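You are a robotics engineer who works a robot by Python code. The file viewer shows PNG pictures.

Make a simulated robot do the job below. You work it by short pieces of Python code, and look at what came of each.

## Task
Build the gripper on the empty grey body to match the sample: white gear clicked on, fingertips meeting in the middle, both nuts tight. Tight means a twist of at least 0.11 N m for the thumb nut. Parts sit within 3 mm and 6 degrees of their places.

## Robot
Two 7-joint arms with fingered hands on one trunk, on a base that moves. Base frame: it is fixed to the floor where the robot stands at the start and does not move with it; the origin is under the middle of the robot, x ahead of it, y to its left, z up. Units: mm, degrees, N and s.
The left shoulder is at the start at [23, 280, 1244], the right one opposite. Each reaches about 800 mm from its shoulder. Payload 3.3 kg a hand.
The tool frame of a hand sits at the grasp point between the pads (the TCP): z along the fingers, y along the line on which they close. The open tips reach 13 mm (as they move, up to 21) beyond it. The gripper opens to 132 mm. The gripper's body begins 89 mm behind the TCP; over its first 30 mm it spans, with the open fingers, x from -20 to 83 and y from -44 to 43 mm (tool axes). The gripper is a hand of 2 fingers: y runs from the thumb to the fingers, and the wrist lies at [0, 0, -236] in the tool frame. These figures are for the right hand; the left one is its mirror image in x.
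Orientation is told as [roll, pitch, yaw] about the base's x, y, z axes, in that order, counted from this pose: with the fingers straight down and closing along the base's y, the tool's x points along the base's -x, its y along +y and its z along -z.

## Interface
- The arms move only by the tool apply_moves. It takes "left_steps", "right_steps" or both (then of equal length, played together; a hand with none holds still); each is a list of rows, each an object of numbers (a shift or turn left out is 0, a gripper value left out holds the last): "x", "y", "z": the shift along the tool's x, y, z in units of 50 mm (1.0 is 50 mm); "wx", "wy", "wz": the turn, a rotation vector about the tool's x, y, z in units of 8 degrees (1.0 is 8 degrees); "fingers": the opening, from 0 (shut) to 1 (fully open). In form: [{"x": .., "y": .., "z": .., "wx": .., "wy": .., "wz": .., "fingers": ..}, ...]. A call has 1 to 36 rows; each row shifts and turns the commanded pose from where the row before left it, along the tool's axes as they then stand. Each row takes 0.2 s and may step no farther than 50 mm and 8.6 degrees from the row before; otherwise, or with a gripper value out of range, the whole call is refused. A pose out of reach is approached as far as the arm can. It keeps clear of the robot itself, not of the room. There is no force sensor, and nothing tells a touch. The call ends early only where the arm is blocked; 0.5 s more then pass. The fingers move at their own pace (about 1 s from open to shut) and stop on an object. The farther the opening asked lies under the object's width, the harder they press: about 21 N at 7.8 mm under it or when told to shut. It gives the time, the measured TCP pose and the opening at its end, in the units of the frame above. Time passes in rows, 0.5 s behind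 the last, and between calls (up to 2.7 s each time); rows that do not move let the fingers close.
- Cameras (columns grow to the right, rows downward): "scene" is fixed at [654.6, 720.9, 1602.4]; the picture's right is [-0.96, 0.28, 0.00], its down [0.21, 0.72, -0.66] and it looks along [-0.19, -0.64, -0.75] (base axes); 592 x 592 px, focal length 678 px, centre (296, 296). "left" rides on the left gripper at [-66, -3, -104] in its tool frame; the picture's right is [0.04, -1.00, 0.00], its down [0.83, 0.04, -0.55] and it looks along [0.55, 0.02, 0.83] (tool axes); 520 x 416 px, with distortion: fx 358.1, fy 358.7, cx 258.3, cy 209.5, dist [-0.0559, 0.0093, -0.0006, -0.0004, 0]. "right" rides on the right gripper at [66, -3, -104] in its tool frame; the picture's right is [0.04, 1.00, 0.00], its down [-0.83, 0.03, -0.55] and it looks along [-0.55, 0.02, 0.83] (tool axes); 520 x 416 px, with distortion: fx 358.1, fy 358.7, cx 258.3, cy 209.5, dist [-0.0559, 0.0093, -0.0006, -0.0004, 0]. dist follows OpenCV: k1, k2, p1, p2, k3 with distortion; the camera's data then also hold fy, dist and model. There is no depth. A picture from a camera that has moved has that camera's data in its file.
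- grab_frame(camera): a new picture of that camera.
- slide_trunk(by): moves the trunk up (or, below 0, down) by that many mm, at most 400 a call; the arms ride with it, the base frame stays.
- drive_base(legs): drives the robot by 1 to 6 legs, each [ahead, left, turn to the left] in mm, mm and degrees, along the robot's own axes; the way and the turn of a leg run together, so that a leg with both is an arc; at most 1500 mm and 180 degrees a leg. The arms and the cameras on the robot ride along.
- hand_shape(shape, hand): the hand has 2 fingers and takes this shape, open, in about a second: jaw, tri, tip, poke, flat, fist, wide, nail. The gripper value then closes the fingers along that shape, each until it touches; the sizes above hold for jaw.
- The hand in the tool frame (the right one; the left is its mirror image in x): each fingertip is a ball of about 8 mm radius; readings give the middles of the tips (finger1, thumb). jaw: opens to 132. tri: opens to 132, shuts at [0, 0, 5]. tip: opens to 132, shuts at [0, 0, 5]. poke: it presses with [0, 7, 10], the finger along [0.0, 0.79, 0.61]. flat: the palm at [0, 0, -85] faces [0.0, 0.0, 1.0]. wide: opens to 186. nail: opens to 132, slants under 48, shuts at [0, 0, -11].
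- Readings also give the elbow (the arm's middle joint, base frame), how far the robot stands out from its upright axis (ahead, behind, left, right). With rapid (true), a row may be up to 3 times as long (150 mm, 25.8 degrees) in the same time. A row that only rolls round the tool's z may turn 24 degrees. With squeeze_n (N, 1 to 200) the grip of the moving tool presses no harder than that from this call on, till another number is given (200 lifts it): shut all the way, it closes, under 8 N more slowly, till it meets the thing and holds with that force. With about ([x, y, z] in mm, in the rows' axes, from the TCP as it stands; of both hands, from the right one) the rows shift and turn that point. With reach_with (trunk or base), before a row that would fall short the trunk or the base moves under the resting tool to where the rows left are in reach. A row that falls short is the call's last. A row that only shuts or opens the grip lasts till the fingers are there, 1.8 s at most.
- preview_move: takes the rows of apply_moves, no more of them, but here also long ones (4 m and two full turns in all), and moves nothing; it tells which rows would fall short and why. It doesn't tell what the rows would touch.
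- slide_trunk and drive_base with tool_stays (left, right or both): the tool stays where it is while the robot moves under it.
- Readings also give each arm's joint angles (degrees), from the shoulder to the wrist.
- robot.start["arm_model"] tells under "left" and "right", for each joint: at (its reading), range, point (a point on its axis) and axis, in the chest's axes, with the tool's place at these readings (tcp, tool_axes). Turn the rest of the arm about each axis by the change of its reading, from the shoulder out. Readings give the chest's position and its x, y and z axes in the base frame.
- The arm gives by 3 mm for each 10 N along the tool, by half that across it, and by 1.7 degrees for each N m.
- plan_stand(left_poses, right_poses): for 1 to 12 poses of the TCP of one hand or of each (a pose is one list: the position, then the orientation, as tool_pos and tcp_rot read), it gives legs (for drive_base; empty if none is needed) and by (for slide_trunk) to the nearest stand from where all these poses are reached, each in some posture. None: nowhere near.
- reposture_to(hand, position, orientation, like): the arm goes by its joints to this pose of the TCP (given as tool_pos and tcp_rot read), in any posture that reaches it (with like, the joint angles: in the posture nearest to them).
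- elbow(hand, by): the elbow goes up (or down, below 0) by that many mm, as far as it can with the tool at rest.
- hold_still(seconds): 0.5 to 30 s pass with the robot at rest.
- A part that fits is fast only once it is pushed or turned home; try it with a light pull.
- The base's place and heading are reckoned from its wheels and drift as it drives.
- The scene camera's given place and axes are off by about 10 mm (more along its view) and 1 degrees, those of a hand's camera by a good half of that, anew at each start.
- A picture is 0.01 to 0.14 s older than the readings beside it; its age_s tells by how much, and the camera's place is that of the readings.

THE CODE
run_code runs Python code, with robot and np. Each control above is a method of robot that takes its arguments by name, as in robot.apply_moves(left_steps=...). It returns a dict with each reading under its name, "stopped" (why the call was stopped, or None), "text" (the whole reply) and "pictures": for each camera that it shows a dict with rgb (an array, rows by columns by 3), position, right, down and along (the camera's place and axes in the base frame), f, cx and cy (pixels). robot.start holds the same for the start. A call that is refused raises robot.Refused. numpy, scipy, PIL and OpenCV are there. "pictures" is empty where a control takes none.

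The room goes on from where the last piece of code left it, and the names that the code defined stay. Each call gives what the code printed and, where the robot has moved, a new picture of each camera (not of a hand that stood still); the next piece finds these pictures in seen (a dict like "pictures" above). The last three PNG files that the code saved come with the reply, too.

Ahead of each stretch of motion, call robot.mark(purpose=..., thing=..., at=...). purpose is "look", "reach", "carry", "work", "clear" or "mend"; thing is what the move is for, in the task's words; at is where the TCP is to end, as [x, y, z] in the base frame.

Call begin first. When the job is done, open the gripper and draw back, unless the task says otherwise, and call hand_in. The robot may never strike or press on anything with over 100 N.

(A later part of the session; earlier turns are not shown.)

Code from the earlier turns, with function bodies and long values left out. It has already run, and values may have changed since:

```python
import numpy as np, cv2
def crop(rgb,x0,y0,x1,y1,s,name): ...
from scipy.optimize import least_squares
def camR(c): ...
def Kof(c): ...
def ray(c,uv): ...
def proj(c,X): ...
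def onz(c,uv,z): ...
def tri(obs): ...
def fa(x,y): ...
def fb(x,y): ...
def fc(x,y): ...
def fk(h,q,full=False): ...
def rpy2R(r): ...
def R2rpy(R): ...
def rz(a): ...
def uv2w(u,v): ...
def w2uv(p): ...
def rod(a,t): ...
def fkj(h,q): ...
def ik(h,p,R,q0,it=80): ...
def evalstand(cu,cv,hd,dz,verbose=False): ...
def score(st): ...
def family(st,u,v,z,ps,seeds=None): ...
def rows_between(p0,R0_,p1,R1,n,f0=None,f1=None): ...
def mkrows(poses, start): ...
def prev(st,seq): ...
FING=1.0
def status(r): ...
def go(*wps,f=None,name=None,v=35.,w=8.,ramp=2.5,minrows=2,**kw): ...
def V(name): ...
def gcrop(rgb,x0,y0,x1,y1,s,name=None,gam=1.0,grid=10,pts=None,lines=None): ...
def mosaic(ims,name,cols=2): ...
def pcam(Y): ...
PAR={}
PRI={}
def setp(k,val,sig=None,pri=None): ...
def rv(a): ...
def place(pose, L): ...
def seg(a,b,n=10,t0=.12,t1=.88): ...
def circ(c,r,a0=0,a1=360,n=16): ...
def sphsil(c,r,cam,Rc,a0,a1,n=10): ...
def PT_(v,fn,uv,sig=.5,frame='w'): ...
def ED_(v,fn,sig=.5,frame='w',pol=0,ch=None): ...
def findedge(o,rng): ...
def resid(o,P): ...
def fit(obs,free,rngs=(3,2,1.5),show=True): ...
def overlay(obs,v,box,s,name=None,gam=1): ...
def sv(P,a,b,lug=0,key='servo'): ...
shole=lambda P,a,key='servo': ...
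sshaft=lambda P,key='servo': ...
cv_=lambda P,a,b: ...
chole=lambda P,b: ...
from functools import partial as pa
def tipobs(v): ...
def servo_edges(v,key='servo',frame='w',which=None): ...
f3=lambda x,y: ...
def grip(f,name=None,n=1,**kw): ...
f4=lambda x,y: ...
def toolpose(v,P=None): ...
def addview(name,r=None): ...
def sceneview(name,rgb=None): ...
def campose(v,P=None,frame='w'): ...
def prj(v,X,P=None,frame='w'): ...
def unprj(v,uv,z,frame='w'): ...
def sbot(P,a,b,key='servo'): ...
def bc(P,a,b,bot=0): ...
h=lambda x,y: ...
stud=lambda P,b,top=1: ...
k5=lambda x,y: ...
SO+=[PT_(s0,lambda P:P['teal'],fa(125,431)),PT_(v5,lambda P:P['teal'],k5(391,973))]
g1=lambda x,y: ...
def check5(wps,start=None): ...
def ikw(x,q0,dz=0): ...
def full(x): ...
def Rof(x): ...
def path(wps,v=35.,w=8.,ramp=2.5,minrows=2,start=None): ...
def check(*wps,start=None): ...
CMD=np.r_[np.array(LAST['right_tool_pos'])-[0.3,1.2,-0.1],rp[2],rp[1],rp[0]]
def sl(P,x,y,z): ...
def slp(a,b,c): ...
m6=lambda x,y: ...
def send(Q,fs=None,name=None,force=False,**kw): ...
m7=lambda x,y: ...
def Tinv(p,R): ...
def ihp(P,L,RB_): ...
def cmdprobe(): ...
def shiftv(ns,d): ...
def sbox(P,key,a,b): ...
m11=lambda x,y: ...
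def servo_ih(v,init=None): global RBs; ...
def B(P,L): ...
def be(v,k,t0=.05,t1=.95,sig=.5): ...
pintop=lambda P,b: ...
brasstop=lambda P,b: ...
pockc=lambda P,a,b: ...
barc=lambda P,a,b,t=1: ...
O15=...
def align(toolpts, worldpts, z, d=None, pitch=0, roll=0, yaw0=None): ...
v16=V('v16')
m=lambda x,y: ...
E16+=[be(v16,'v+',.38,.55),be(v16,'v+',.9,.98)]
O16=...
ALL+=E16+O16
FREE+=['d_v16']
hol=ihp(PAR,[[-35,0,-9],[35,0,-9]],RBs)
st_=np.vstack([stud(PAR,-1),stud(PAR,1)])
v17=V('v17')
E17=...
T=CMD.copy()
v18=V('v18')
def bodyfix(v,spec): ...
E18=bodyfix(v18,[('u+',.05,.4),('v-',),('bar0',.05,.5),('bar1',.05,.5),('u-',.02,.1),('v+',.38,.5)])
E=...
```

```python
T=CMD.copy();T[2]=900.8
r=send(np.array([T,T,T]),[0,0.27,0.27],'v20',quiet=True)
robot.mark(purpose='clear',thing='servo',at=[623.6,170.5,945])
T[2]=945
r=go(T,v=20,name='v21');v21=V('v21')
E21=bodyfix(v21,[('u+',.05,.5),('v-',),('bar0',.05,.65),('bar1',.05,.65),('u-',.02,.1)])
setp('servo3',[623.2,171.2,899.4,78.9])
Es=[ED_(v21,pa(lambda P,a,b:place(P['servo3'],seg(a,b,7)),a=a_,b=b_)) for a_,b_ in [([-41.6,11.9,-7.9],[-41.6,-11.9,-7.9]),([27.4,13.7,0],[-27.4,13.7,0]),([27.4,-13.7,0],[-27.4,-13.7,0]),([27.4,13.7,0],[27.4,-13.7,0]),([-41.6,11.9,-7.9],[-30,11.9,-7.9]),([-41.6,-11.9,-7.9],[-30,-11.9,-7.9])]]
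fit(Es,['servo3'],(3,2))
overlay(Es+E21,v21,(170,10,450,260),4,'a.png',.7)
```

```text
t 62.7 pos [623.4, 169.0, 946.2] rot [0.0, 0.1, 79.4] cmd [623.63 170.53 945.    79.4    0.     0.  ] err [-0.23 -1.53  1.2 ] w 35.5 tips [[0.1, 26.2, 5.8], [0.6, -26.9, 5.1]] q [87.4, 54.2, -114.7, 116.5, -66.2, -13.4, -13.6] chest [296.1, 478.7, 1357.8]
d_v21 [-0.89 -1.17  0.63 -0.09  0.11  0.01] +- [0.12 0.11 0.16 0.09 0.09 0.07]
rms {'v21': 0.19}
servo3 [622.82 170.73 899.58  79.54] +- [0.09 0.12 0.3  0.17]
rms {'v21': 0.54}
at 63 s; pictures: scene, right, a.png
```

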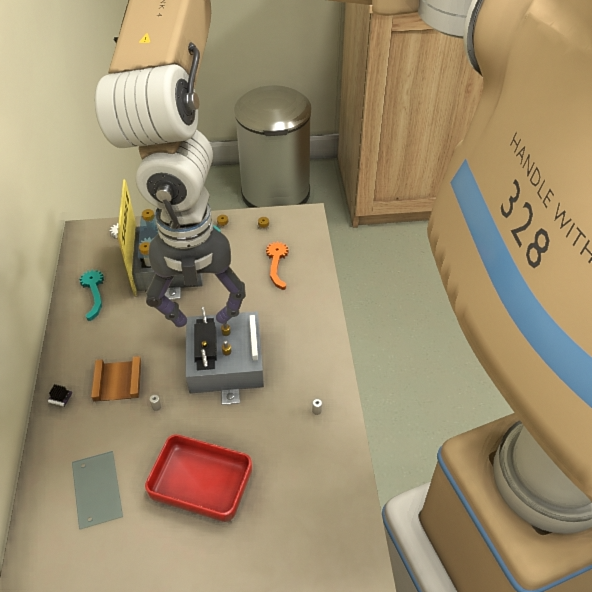

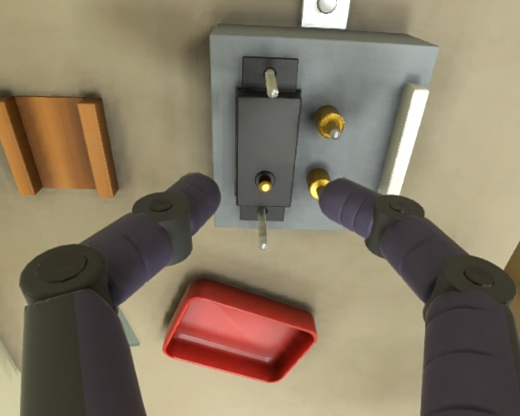

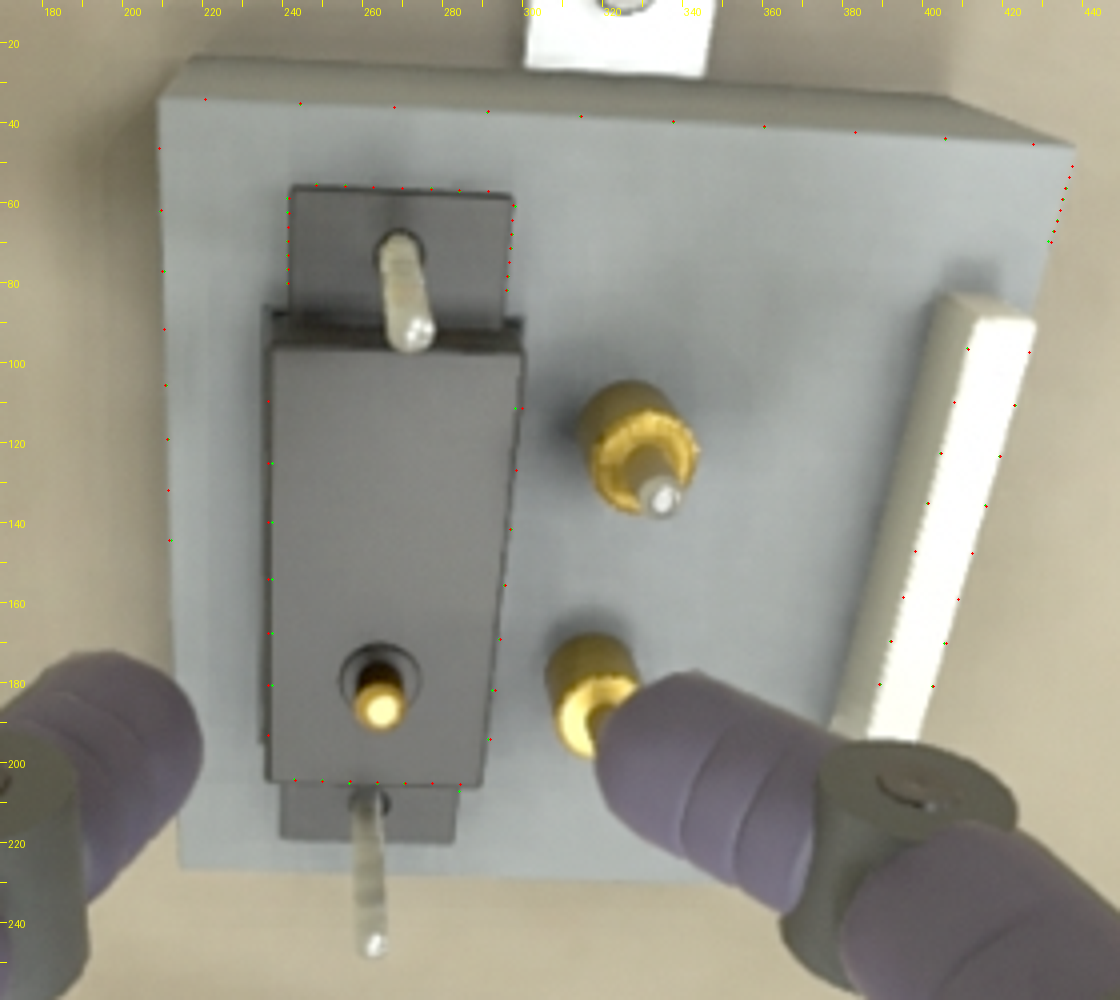

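```python
m=lambda x,y:(170+x/4-.5,10+y/4-.5)
O21=[PT_(v21,pa(stud,b=-1),m(412,330),.7),PT_(v21,pa(stud,b=1),m(373,945),.7),PT_(v21,pa(pintop,b=-1),m(661,497),.7),PT_(v21,pa(brasstop,b=-1),m(643,463),.8)]
setp('shaft',[0,12,18.5],[2,2,2]);O21.append(PT_(v21,lambda P:B(P,P['shaft']),m(381,707),.5))
E21+=[be(v21,'v+',.35,.95)]
ALL+=O21+E21+E17+E18;FREE+=['d_v21','d_v17','d_v18','shaft']
for n in ('v15','v16','v17','v18','v21'): PRI['d_'+n]=(np.zeros(6),np.array([.6,.6,.6,.12,.12,.12]))
for o in ALL:
    if o['kind']=='edge' and 'uv' in o: o['frozen']=True
fit(ALL,FREE,(2,),show=False)
for k in ['cam','body','bdim','stud','pin','shaft','sp1','sp2','zt','d_v15','d_v16','d_v17','d_v18','d_v21']: print(k,PAR[k])
s_=PAR['sp1']
robot.mark(purpose='reach',thing='spacer',at=[float(s_[0]),float(s_[1]),868])
r=go((675,205,942,79.4),(s_[0],s_[1],893,79.4),f=0.2,name='v22',v=25)
gcrop(V('v22')['rgb'],210,90,330,230,7,'a.png',.8)
```

```text
cam [ 1.32 -5.09 -2.28 -0.65  0.23  0.27]
body [623.4  171.36 888.44 -11.  ]
bdim [-72.36  25.81  49.43]
stud [35.05 32.91]
pin [-27.74  16.26  11.74  22.07   5.2 ]
shaft [ 0.01 11.88 18.43]
sp1 [702.99 222.85 868.35]
sp2 [505.22 289.4  869.82]
zt [850.41]
d_v15 [-0.13  0.74 -0.28  0.05  0.02 -0.04]
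d_v16 [ 0.87  0.23 -0.05  0.   -0.02 -0.04]
d_v17 [ 0.35  0.42  0.41  0.06 -0.02 -0.04]
d_v18 [ 0.34  0.65  0.41 -0.03 -0.01  0.01]
d_v21 [-0.73 -0.95  0.48 -0.04  0.04 -0.01]
t 64.8 pos [703.9, 223.3, 893.3] rot [0.1, 0.1, 79.4] cmd [702.99 222.85 893.    79.4    0.     0.  ] err [0.91 0.45 0.3 ] w 28.3 tips [[0.1, 20.6, 4.7], [0.6, -22.6, 4.0]] q [80.7, 34.6, -114.8, 86.9, -59.5, -6.4, -21.2] chest [296.5, 479.2, 1358.2]
at 65 s; pictures: scene, right, a.png
```

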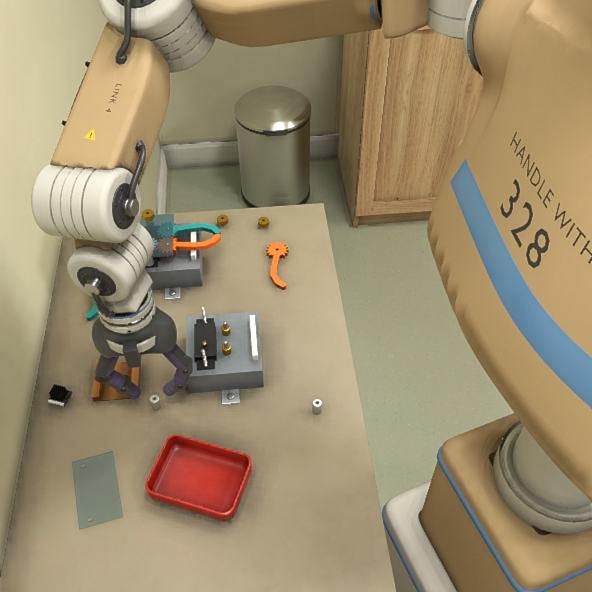

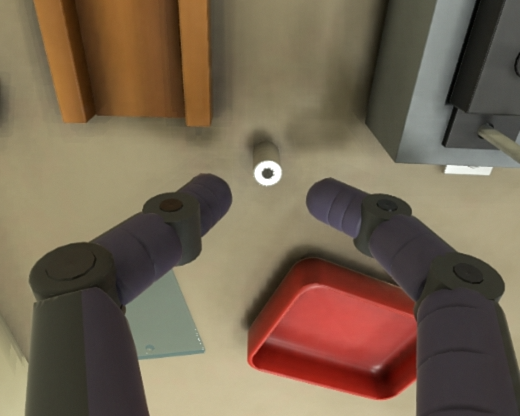

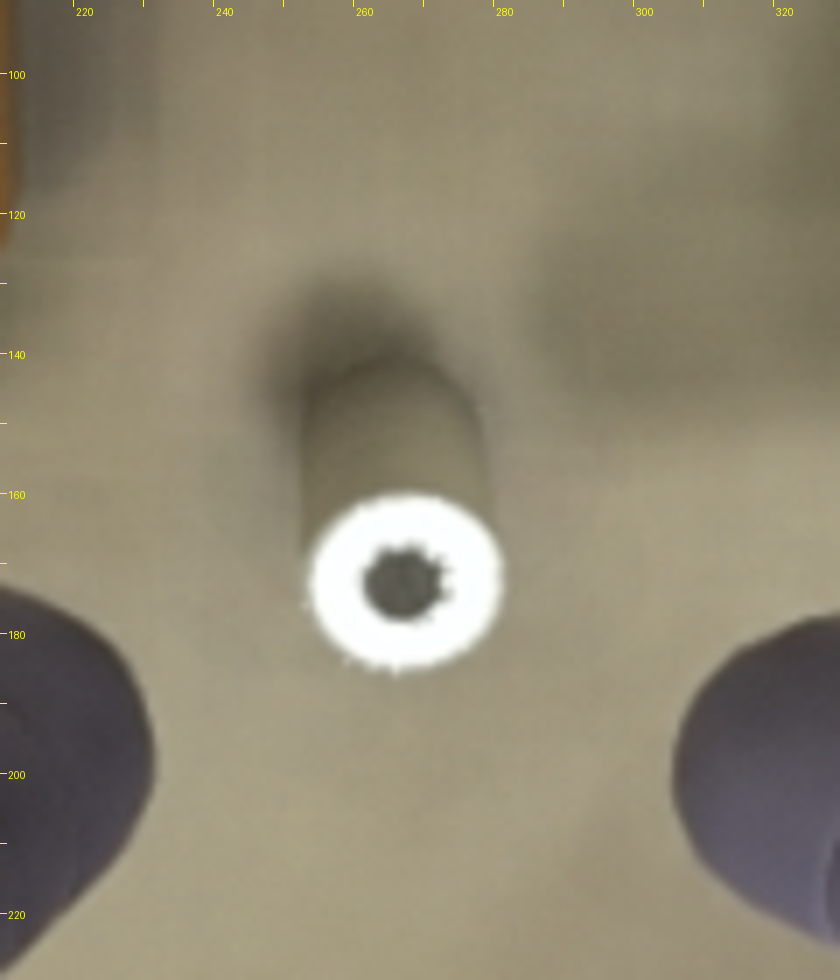

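```python
v22=V('v22')
setp('spr',[5.5],1)
def spE(v,key,azim):
    return [ED_(v,lambda P:circ(P[key],P['spr'][0],n=20),.4),ED_(v,lambda P:circ(np.r_[P[key][:2],P['zt'][0]],P['spr'][0],azim-55,azim+55,7),.8)]
E22=spE(v22,'sp1',259)
O22=[PT_(v22,lambda P:P['sp1'],(267.4,172.6))]
fit(O22+[o for o in SO+O15 if False],['sp1'],(2,),show=False) if False else None
PAR['sp1']=unprj(v22,(267.4,172.6),869.3)
fit(E22,['sp1','spr'],(2,1.5))
E22b=[be(v22,'v+',.62,.97),be(v22,'u+',.55,.95)]
fit(E22b,['d_v22'],(3,2))
fit(E22,['sp1','spr'],(2,1.5))
overlay(E22+E22b,v22,(210,20,520,230),3.5,'a.png',.8)
print(unprj(v22,(267.4,172.6),869.3))
```

```text
sp1 [702.98 221.84 869.37] +- [0.06 0.29 0.56]
spr [5.56] +- [0.05]
rms {'v22': 0.43}
d_v22 [-0.25  0.17  0.18 -0.01  0.02 -0.04] +- [0.13 0.19 0.3  0.1  0.1  0.09]
rms {'v22': 0.35}
sp1 [702.69 221.33 870.81] +- [0.06 0.23 0.46]
spr [5.5] +- [0.05]
rms {'v22': 0.34}
[702.8  222.02 869.3 ]
at 65 s; pictures: a.png
```

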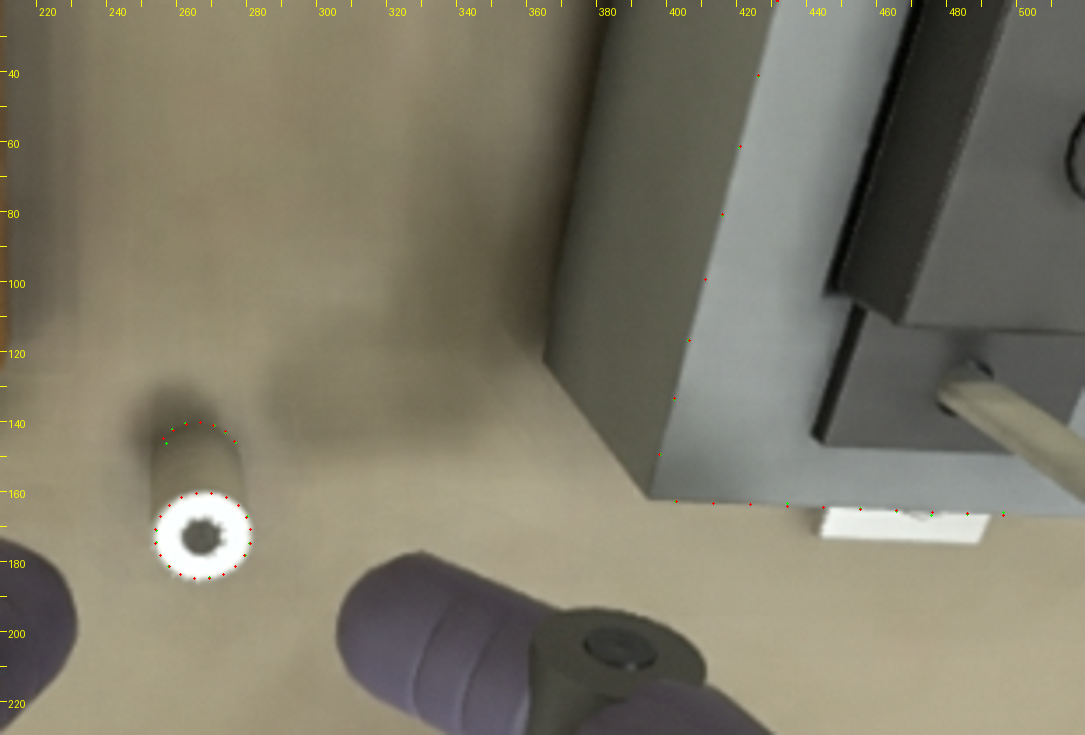

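```python
Q=path([(702.8,221.6,867.4,79.4)],v=10)
r=send(np.vstack([Q,Q[-1:],Q[-1:]]),[FING]*(len(Q)+1)+[0.0],'v23',squeeze_n=10)
v23=V('v23')
RD=np.diag([-1.,1,-1])
def sp_ih(v,init=None,H=20.):
    if init is not None: setp('ih',init,[50,50,.3,.7,3,.01])
    E=[ED_(v,pa(ihp,L=circ([0,0,0],5.5,n=24),RB_=RD),.4,'t'),ED_(v,pa(ihp,L=circ([0,0,-H],5.5,125,235,9),RB_=RD),.7,'t')]
    fit(E,['ih'],(3,2));print('bottom centre',ihp(PAR,[0,0,-H],RD));return E
E=sp_ih(v23,[0.3,0,-2.8,0,0,0])
overlay(E,v23,(210,140,330,260),7,'a.png',.8)
```

```text
t 67.6 pos [704.0, 220.4, 868.7] rot [0.0, 0.1, 79.4] cmd [702.8 221.6 867.4  79.4   0.    0. ] err [ 1.2 -1.2  1.3] w 9.2 tips [[-0.6, 11.6, 4.7], [-0.2, -11.2, 3.5]] q [77.1, 33.2, -115.6, 82.5, -56.2, -6.9, -23.8] chest [296.6, 479.2, 1358.2]
ih [-0.44  0.7  -3.02  0.45 -0.68  0.  ] +- [0.18 0.05 0.26 0.48 0.4  0.01]
rms {'v23': 0.41}
bottom centre [[-0.68  0.54 16.98]]
at 68 s; pictures: scene, right, a.png
```

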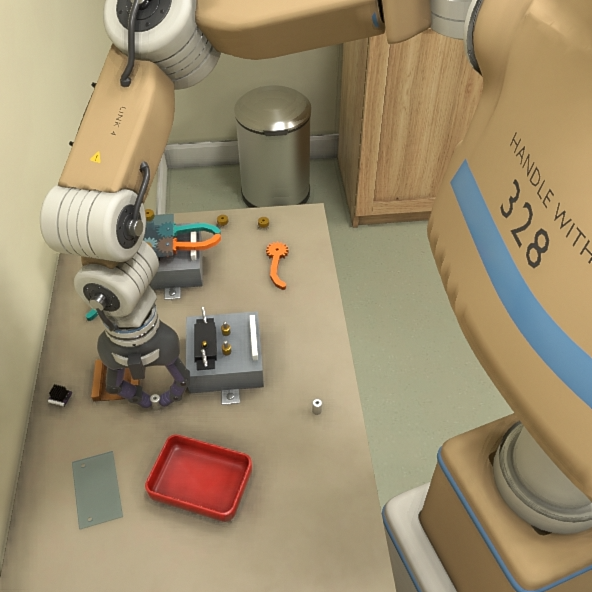

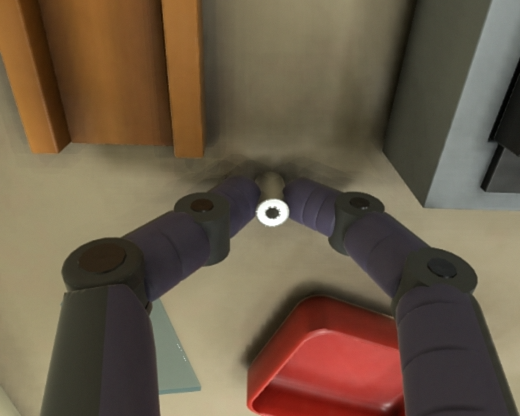

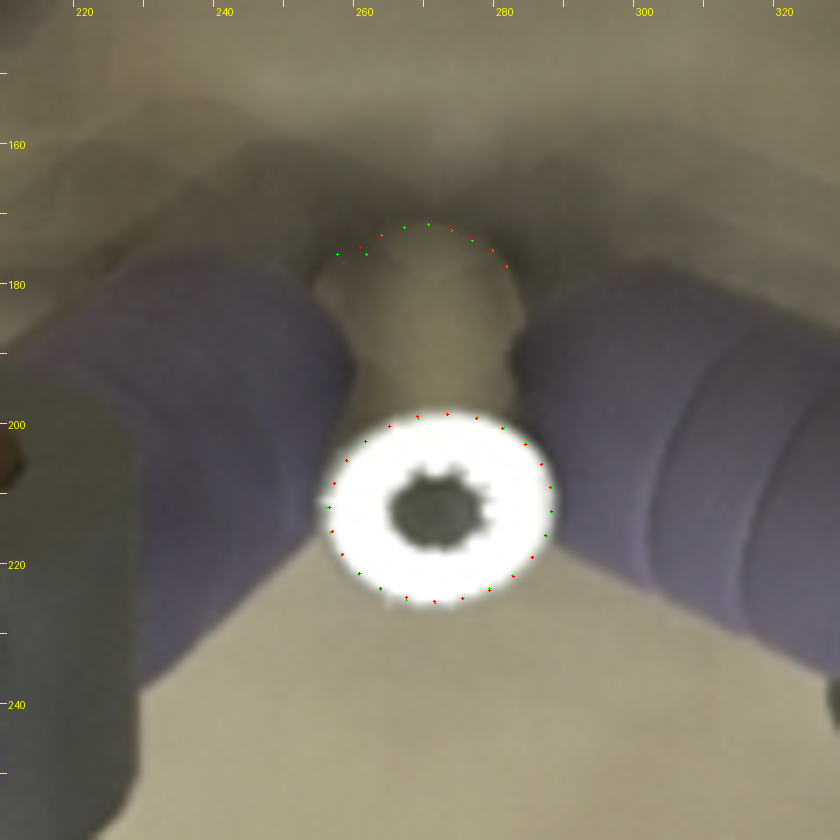

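```python
sb=stud(PAR,1)[0];print(sb)
T=align(ihp(PAR,[0,0,-20],RD),sb,942.5,np.array([.3,.4,0,0,0,0]),yaw0=79.4)
robot.mark(purpose='carry',thing='spacer',at=[float(T[0]),float(T[1]),909])
r=go((702.8,221.6,900,79.4),(680,216,948,79.4),np.r_[T[:2],953,79.4],T,v=22,name='v24',ramp=3)
v24=V('v24')
gcrop(v24['rgb'],150,0,450,260,3.5,'a.png',.8)
```

```text
[630.09 205.77 921.36]
t 69.9 pos [631.2, 204.5, 944.0] rot [0.1, 0.1, 79.4] cmd [630.2 204.6 942.5  79.4   0.    0. ] err [ 1.  -0.1  1.5] w 8.9 tips [[-0.5, 11.2, 3.9], [-0.2, -11.2, 3.5]] q [86.0, 46.9, -113.5, 114.4, -66.7, -13.4, -8.2] chest [298.1, 479.8, 1359.5]
at 70 s; pictures: scene, right, a.png
```

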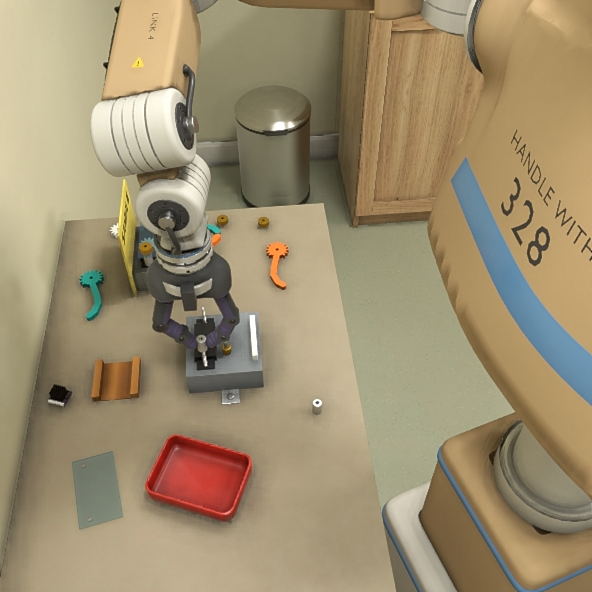

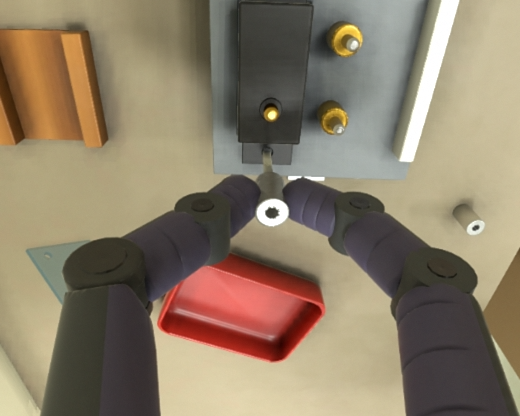

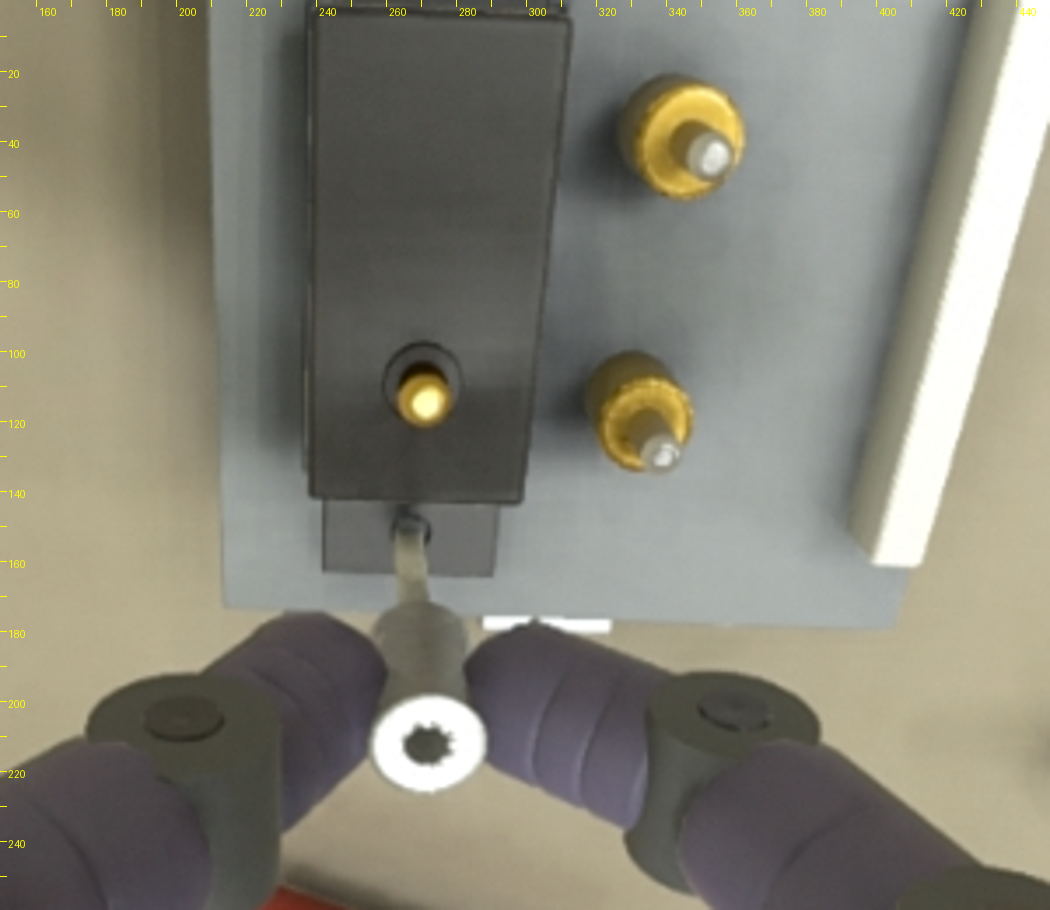

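```python
m=lambda x,y:(150+x/3.5-.5,y/3.5-.5)
def brassE(v,b,a0=0,a1=360): return ED_(v,lambda P:circ(brasstop(P,b)[0],P['pin'][4],a0,a1,10),.6)
E24=[be(v24,'u+',.32,.95),be(v24,'v+',.04,.4),be(v24,'v+',.85,.97),be(v24,'bar0',.2,.95),be(v24,'bar1',.2,.95)]
O24=[PT_(v24,pa(pintop,b=-1),m(709,157),.5),PT_(v24,pa(pintop,b=1),m(662,455),.5),PT_(v24,pa(brasstop,b=-1),m(690,141),.7),PT_(v24,pa(brasstop,b=1),m(646,424),.7),PT_(v24,lambda P:B(P,P['shaft']),m(427,401),.5),PT_(v24,lambda P:P['sp2'],(475.5,227),.7)]
fit(E24+O24,['d_v24'],(4,2))
ALL+=E24+O24;FREE+=['d_v24'];PRI['d_v24']=(np.zeros(6),np.array([.6,.6,.6,.12,.12,.12]))
for o in ALL:
    if o['kind']=='edge' and 'uv' in o: o['frozen']=True
fit(ALL,FREE,(2,),show=False)
for k in ['cam','body','bdim','stud','pin','shaft','sp2','zt','d_v24']: print(k,PAR[k])
E=sp_ih(v24)
def tool2w(v,X): p,R=toolpose(v);return np.atleast_2d(X)@R.T+p
print('spacer bottom',tool2w(v24,ihp(PAR,[0,0,-20],RD)),'stud',stud(PAR,1))
ln=np.vstack([stud(PAR,1,t)+[dx*np.cos(np.radians(-11)),dx*np.sin(np.radians(-11)),0] for dx in (-2,2) for t in np.linspace(.1,1,10)])
gcrop(v24['rgb'],235,130,305,240,9,'a.png',.8,pts=[(prj(v24,ln),(0,0,255))]+[(o['fn'](PAR),(255,0,0)) for o in E])
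```

```text
d_v24 [ 0.12 -0.64  0.33 -0.01  0.11 -0.14] +- [0.1  0.12 0.15 0.08 0.09 0.07]
rms {'v24': 0.52}
cam [ 1.51 -5.22 -2.48 -0.7   0.2   0.27]
body [623.38 171.45 888.64 -10.97]
bdim [-72.39  25.8   49.45]
stud [35.06 32.83]
pin [-27.76  16.16  11.51  21.74   5.2 ]
shaft [-0.1  11.94 18.33]
sp2 [505.1  289.14 869.2 ]
zt [850.4]
d_v24 [ 0.13 -0.57  0.38  0.03  0.11 -0.16]
ih [-0.36  0.56 -3.09  0.7   0.18 -0.  ] +- [0.18 0.05 0.26 0.45 0.38 0.01]
rms {'v24': 0.23}
bottom centre [[-0.3   0.31 16.9 ]]
spacer bottom [[630.05 204.38 925.98]] stud [[630.05 205.87 921.47]]
at 70 s; pictures: a.png
```

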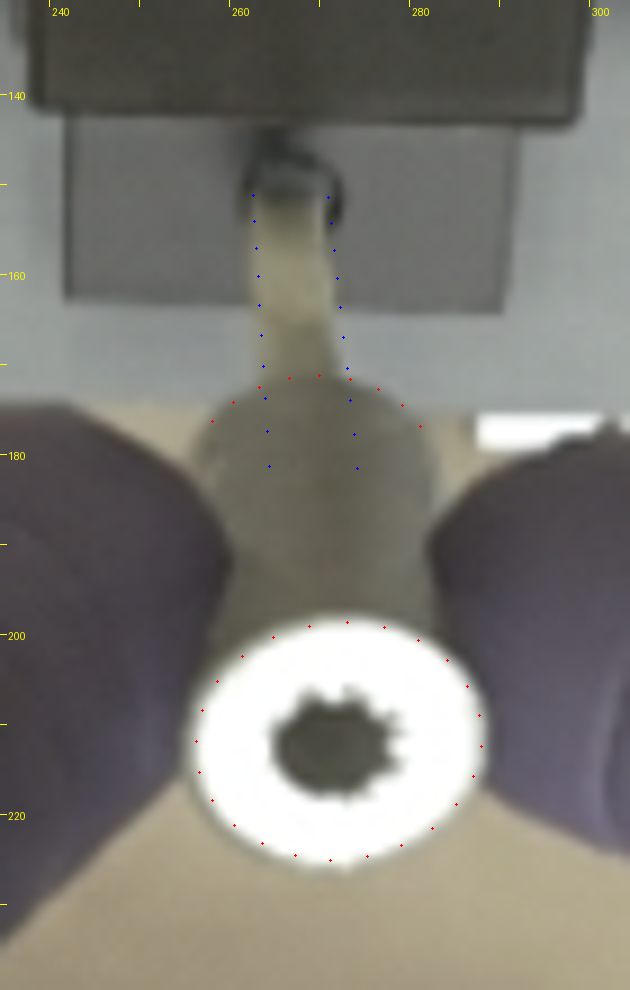

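```python
def locate(v,spec,extra=[],show=True):
    k='d_'+v['name'];PRI[k]=(np.zeros(6),np.array([1,1,1,.12,.12,.12]))
    E=[be(v,*s) for s in spec]+extra;fit(E,[k],(4,2,1.5),show=show);return E
T=CMD.copy();T[:3]+=[0.2,1.2,-2.5]
r=go(T,v=2,ramp=1,name='v25');v25=V('v25')
specF=[('u+',.32,.95),('v+',.04,.4),('v+',.87,.97),('bar0',.22,.95),('bar1',.22,.95)]
E25=locate(v25,specF,[brassE(v25,-1,-60,150),brassE(v25,1,120,190)][:0])
E24=locate(v24,specF)
E=sp_ih(v25)
print('spacer bottom',tool2w(v25,ihp(PAR,[0,0,-20],RD)),'stud',stud(PAR,1))
gcrop(v25['rgb'],235,130,305,240,9,'a.png',.8,pts=[(prj(v25,ln),(0,0,255))]+[(o['fn'](PAR),(255,0,0)) for o in E])
```

```text
t 70.7 pos [631.8, 205.7, 940.0] rot [0.1, 0.1, 79.4] cmd [630.4 205.8 940.   79.4   0.    0. ] err [ 1.4 -0.1  0. ] w 8.9 tips [[-0.5, 11.2, 3.9], [-0.2, -11.2, 3.5]] q [85.5, 46.5, -113.5, 114.0, -66.4, -13.7, -8.2] chest [298.0, 479.9, 1359.5]
d_v25 [-0.09 -0.01  0.48  0.02  0.05 -0.14] +- [0.13 0.19 0.18 0.11 0.11 0.08]
rms {'v25': 0.41}
d_v24 [ 0.12 -0.58  0.43  0.01  0.09 -0.16] +- [0.13 0.2  0.19 0.11 0.11 0.08]
rms {'v24': 0.34}
ih [-0.33  0.55 -3.14  0.72  0.08  0.  ] +- [0.18 0.05 0.26 0.45 0.38 0.01]
rms {'v25': 0.25}
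bottom centre [[-0.3   0.3  16.86]]
spacer bottom [[630.06 206.14 923.62]] stud [[630.05 205.87 921.47]]
at 71 s; pictures: scene, a.png
```

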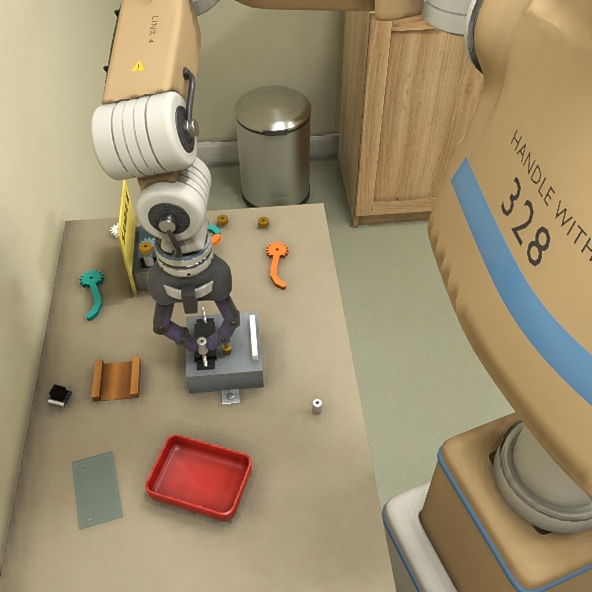

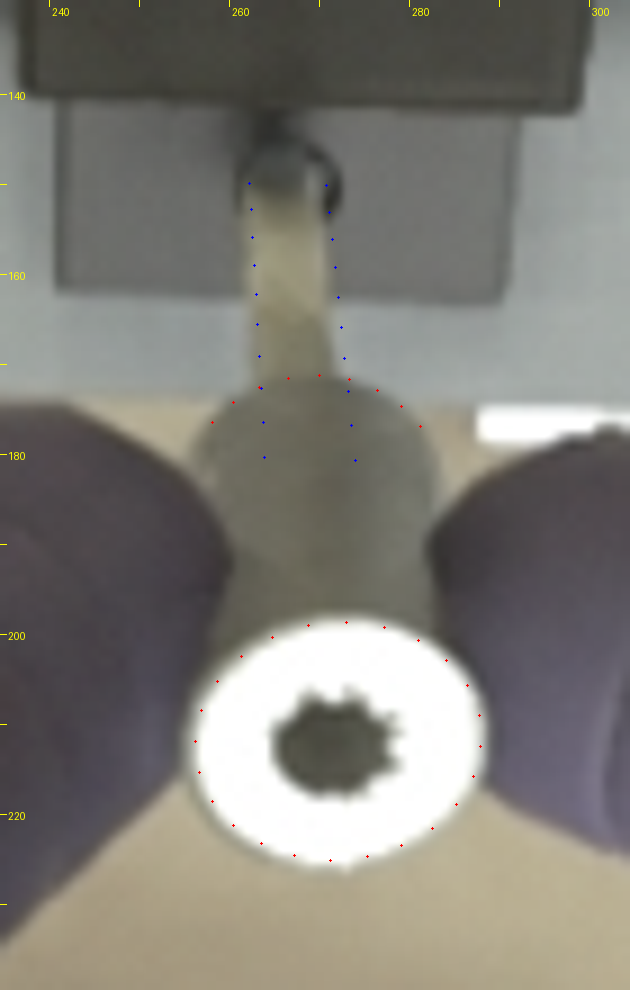

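```python
T=CMD.copy();T[:3]+=[0.1,-0.35,-7]
r=go(T,v=2.5,ramp=1,name='v26');v26=V('v26')
E26=locate(v26,specF)
ih0=PAR['ih'].copy();E=sp_ih(v26)
print('spacer bottom',tool2w(v26,ihp(PAR,[0,0,-20],RD)))
if np.abs(PAR['ih'][:3]-ih0[:3]).max()<.7 and abs(PAR['ih'][4]-ih0[4])<3 and PAR['d_v26'][2]<1.3:
    T[2]=908.3
    r=go(T,v=6,ramp=1.5,name='v27');v27=V('v27')
    E=sp_ih(v27)
```

```text
t 72.0 pos [632.2, 205.6, 933.8] rot [0.0, 0.1, 79.4] cmd [630.5  205.45 933.    79.4    0.     0.  ] err [1.7  0.15 0.8 ] w 9.0 tips [[-0.5, 11.2, 3.9], [-0.2, -11.2, 3.5]] q [84.5, 46.3, -113.8, 113.0, -65.5, -14.4, -9.1] chest [298.0, 479.9, 1359.5]
d_v26 [-0.38  0.17  0.61  0.    0.02 -0.07] +- [0.12 0.2  0.18 0.11 0.11 0.09]
rms {'v26': 0.28}
ih [-0.32  0.54 -3.13  0.63 -0.08  0.  ] +- [0.18 0.05 0.26 0.45 0.38 0.01]
rms {'v26': 0.25}
bottom centre [[-0.34  0.32 16.87]]
spacer bottom [[629.87 206.01 916.74]]
t 73.6 pos [630.7, 205.7, 910.2] rot [0.0, 0.1, 79.4] cmd [630.5  205.45 908.3   79.4    0.     0.  ] err [0.2  0.25 1.9 ] w 8.9 tips [[-0.5, 11.2, 3.9], [-0.2, -11.2, 3.5]] q [80.7, 45.1, -114.5, 109.2, -62.2, -16.3, -12.0] chest [298.0, 479.8, 1359.5]
ih [-0.54  0.41 -2.89  0.05 -1.92 -0.  ] +- [0.18 0.05 0.27 0.54 0.52 0.01]
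rms {'v27': 0.46}
bottom centre [[-1.21  0.39 17.1 ]]
at 74 s; pictures: scene, right
```

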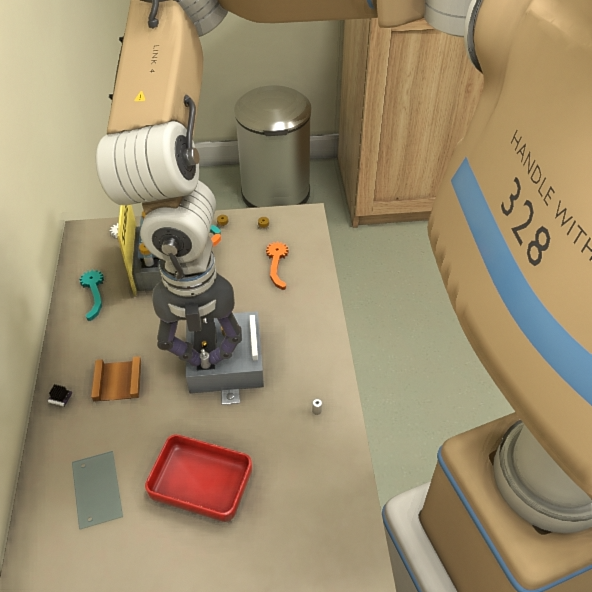

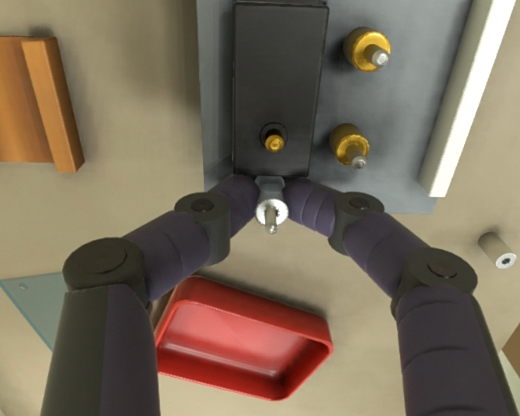

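```python
r=grip(0.2,quiet=True)
s_=PAR['sp2']
robot.mark(purpose='reach',thing='spacer',at=[float(s_[0]),float(s_[1]),867])
r=go((630.5,205.5,936,79.4),(600,225,948,79.4),(515,282,915,79.4),(s_[0],s_[1],891,79.4),v=28,name='v28',ramp=3)
v28=V('v28')
E28=spE(v28,'sp2',259)[:1]
PAR['sp2'][2]=870.4;PRI['sp2']=(PAR['sp2'].copy(),np.array([5,5,.2]))
fit(E28,['sp2'],(4,2))
overlay(E28,v28,(210,100,330,230),6,'a.png',.8)
```

```text
t 77.8 pos [507.4, 289.1, 890.2] rot [0.0, 0.1, 79.4] cmd [505.1  289.14 891.    79.4    0.     0.  ] err [ 2.3  -0.04 -0.8 ] w 27.6 tips [[0.6, 21.8, 5.4], [-0.3, -20.6, 4.8]] q [71.9, 25.9, -118.8, 126.5, -69.0, -34.8, 24.8] chest [296.2, 479.8, 1359.0]
sp2 [503.64 287.83 870.37] +- [0.06 0.12 0.2 ]
rms {'v28': 0.23}
at 78 s; pictures: scene, right, a.png
```

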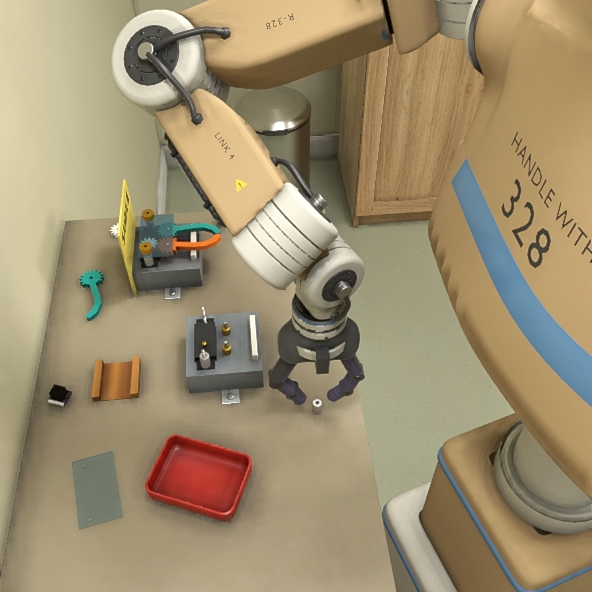

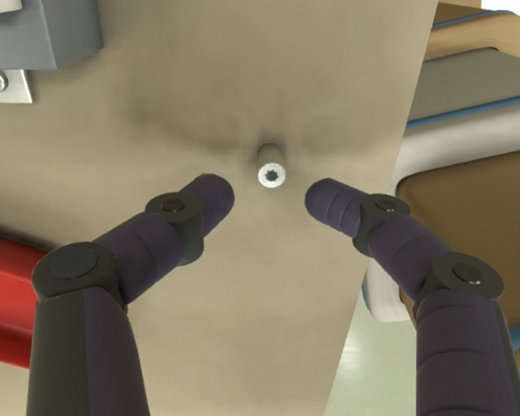

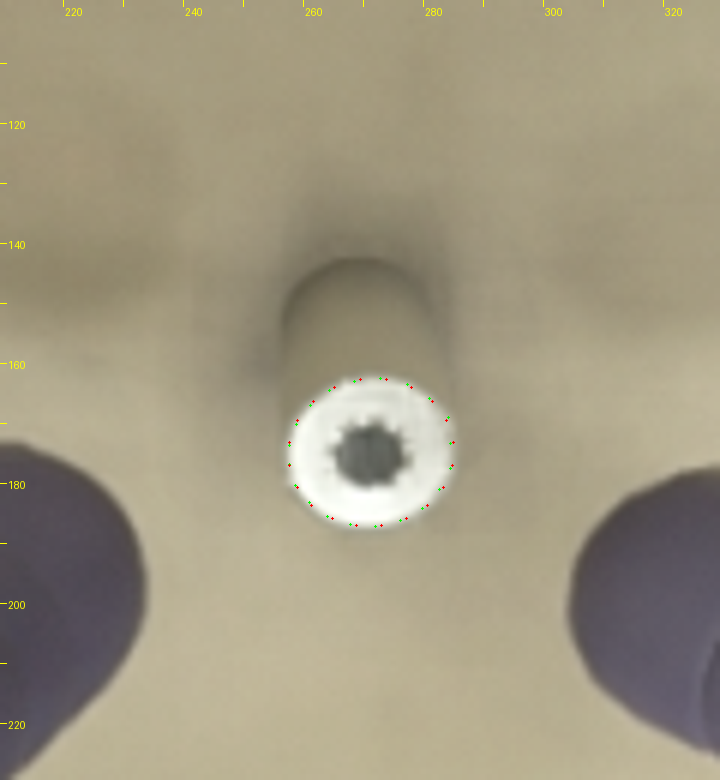

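```python
Q=path([(504.3,287.9,867.3,79.4)],v=10)
r=send(np.vstack([Q,Q[-1:],Q[-1:]]),[FING]*(len(Q)+1)+[0.0],'v29',squeeze_n=10)
v29=V('v29')
E=sp_ih(v29,[0,0,-3.0,0,0,0])
i1=overlay(E,v29,(225,150,315,250),6,None,.8)
if 7<r['right_grip_width']<11.5 and abs(PAR['ih'][0])<1.6:
    sb=stud(PAR,-1)[0];print(sb)
    T=align(ihp(PAR,[0,0,-20],RD),sb,941,np.array([-.1,.0,0,0,0,0]),yaw0=79.4)
    robot.mark(purpose='carry',thing='spacer',at=[float(T[0]),float(T[1]),909])
    Q=path([(504.3,287.9,895,79.4),(560,200,945,79.4),np.r_[T[:2],950,79.4]],v=28,ramp=3)
    Q2=path([T],v=4,ramp=1,start=Q[-1])
    r=send(np.vstack([Q,Q2]),None,'v30');v30=V('v30')
    E=sp_ih(v30)
    mosaic([i1,overlay(E,v30,(225,150,315,250),6,None,.8)],'a.png')
else: i1.save('a.png')
```

```text
t 80.5 pos [505.9, 288.1, 865.8] rot [0.0, 0.1, 79.4] cmd [504.3 287.9 867.3  79.4   0.    0. ] err [ 1.6  0.2 -1.5] w 10.4 tips [[0.1, 11.7, 3.4], [0.8, -11.1, 4.4]] q [68.2, 26.7, -119.5, 121.8, -65.2, -37.1, 18.6] chest [296.1, 479.8, 1359.0]
ih [-0.84  0.84 -3.31  0.55  0.02  0.  ] +- [0.18 0.06 0.27 0.56 0.59 0.01]
rms {'v29': 0.51}
bottom centre [[-0.83  0.65 16.69]]
[616.71 137.03 921.47]
t 84.8 pos [618.4, 135.9, 940.6] rot [0.0, 0.1, 79.4] cmd [617.29 136.1  941.    79.4    0.     0.  ] err [ 1.11 -0.2  -0.4 ] w 10.3 tips [[0.7, 13.4, 4.6], [0.8, -11.1, 4.4]] q [85.7, 60.5, -114.5, 115.3, -64.8, -13.9, -21.3] chest [295.4, 478.6, 1361.0]
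ih [-0.7   1.19 -3.51  0.31  0.28  0.  ] +- [0.18 0.06 0.27 0.51 0.44 0.01]
rms {'v30': 0.52}
bottom centre [[-0.6   1.09 16.49]]
at 85 s; pictures: scene, right, a.png
```

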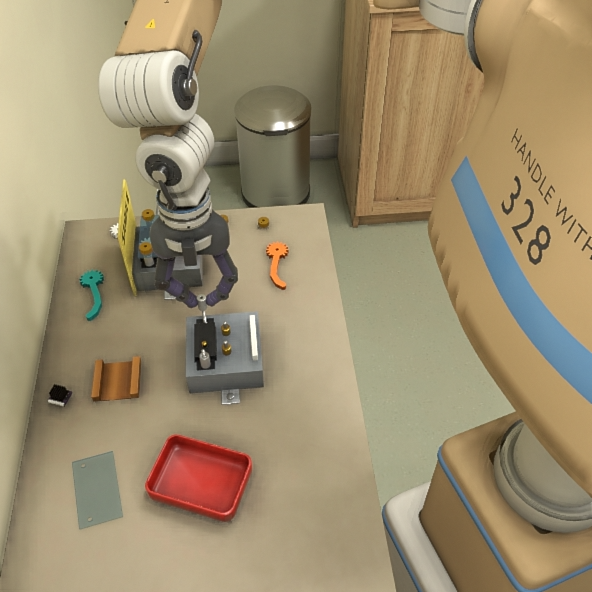

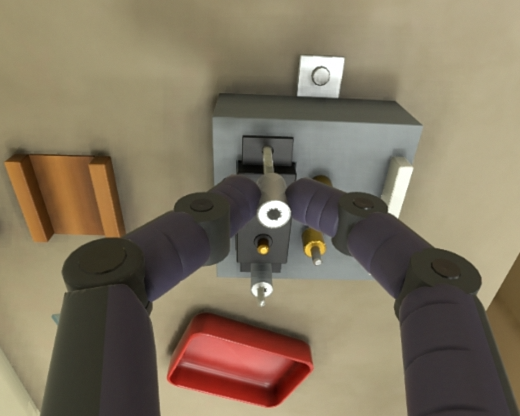

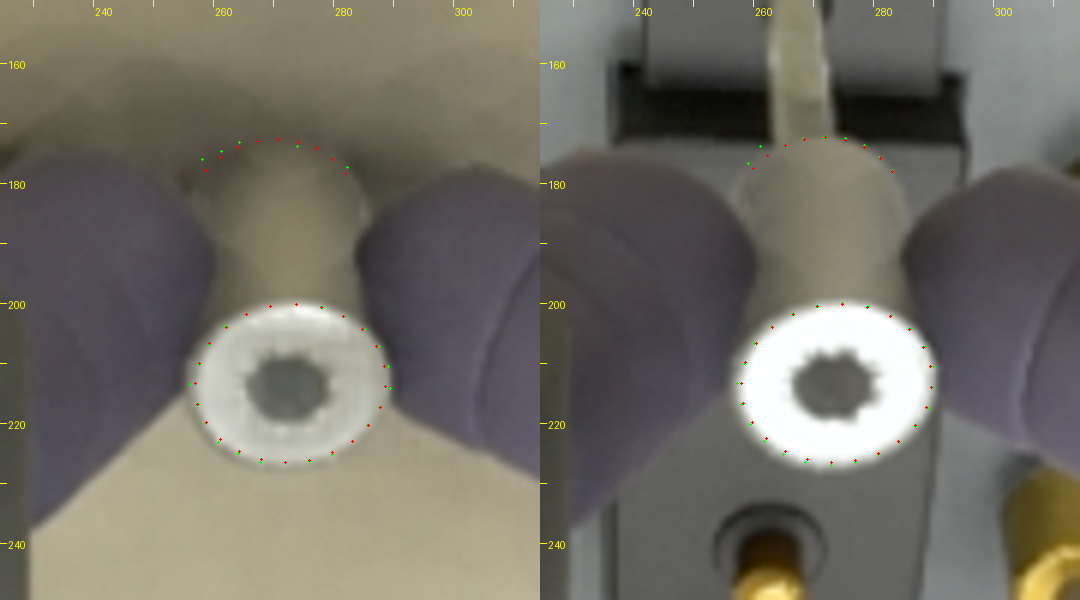

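```python
specN=[('u+',.03,.33),('v-',.03,.97),('v+',.35,.72),('v+',.9,.97),('u+',.85,.97),('u-',.02,.2),('bar0',.03,.3),('bar1',.03,.3)]
E30=locate(v30,specN)
print('spacer bottom',tool2w(v30,ihp(PAR,[0,0,-20],RD)),'stud',stud(PAR,-1))
ln2=np.vstack([stud(PAR,-1,t)+[dx*np.cos(np.radians(-11)),dx*np.sin(np.radians(-11)),0] for dx in (-2,2) for t in np.linspace(.1,1,10)])
gcrop(v30['rgb'],235,130,305,240,9,'a.png',.8,pts=[(prj(v30,ln2),(0,0,255))]+[(o['fn'](PAR),(255,0,0)) for o in E])
overlay(E30,v30,(190,80,440,320),4,'b.png',.8)
```

```text
d_v30 [-0.11  0.41 -0.16 -0.07  0.08  0.08] +- [0.13 0.12 0.16 0.09 0.1  0.07]
rms {'v30': 0.19}
spacer bottom [[616.2  137.28 924.35]] stud [[616.71 137.03 921.47]]
at 85 s; pictures: a.png, b.png
```

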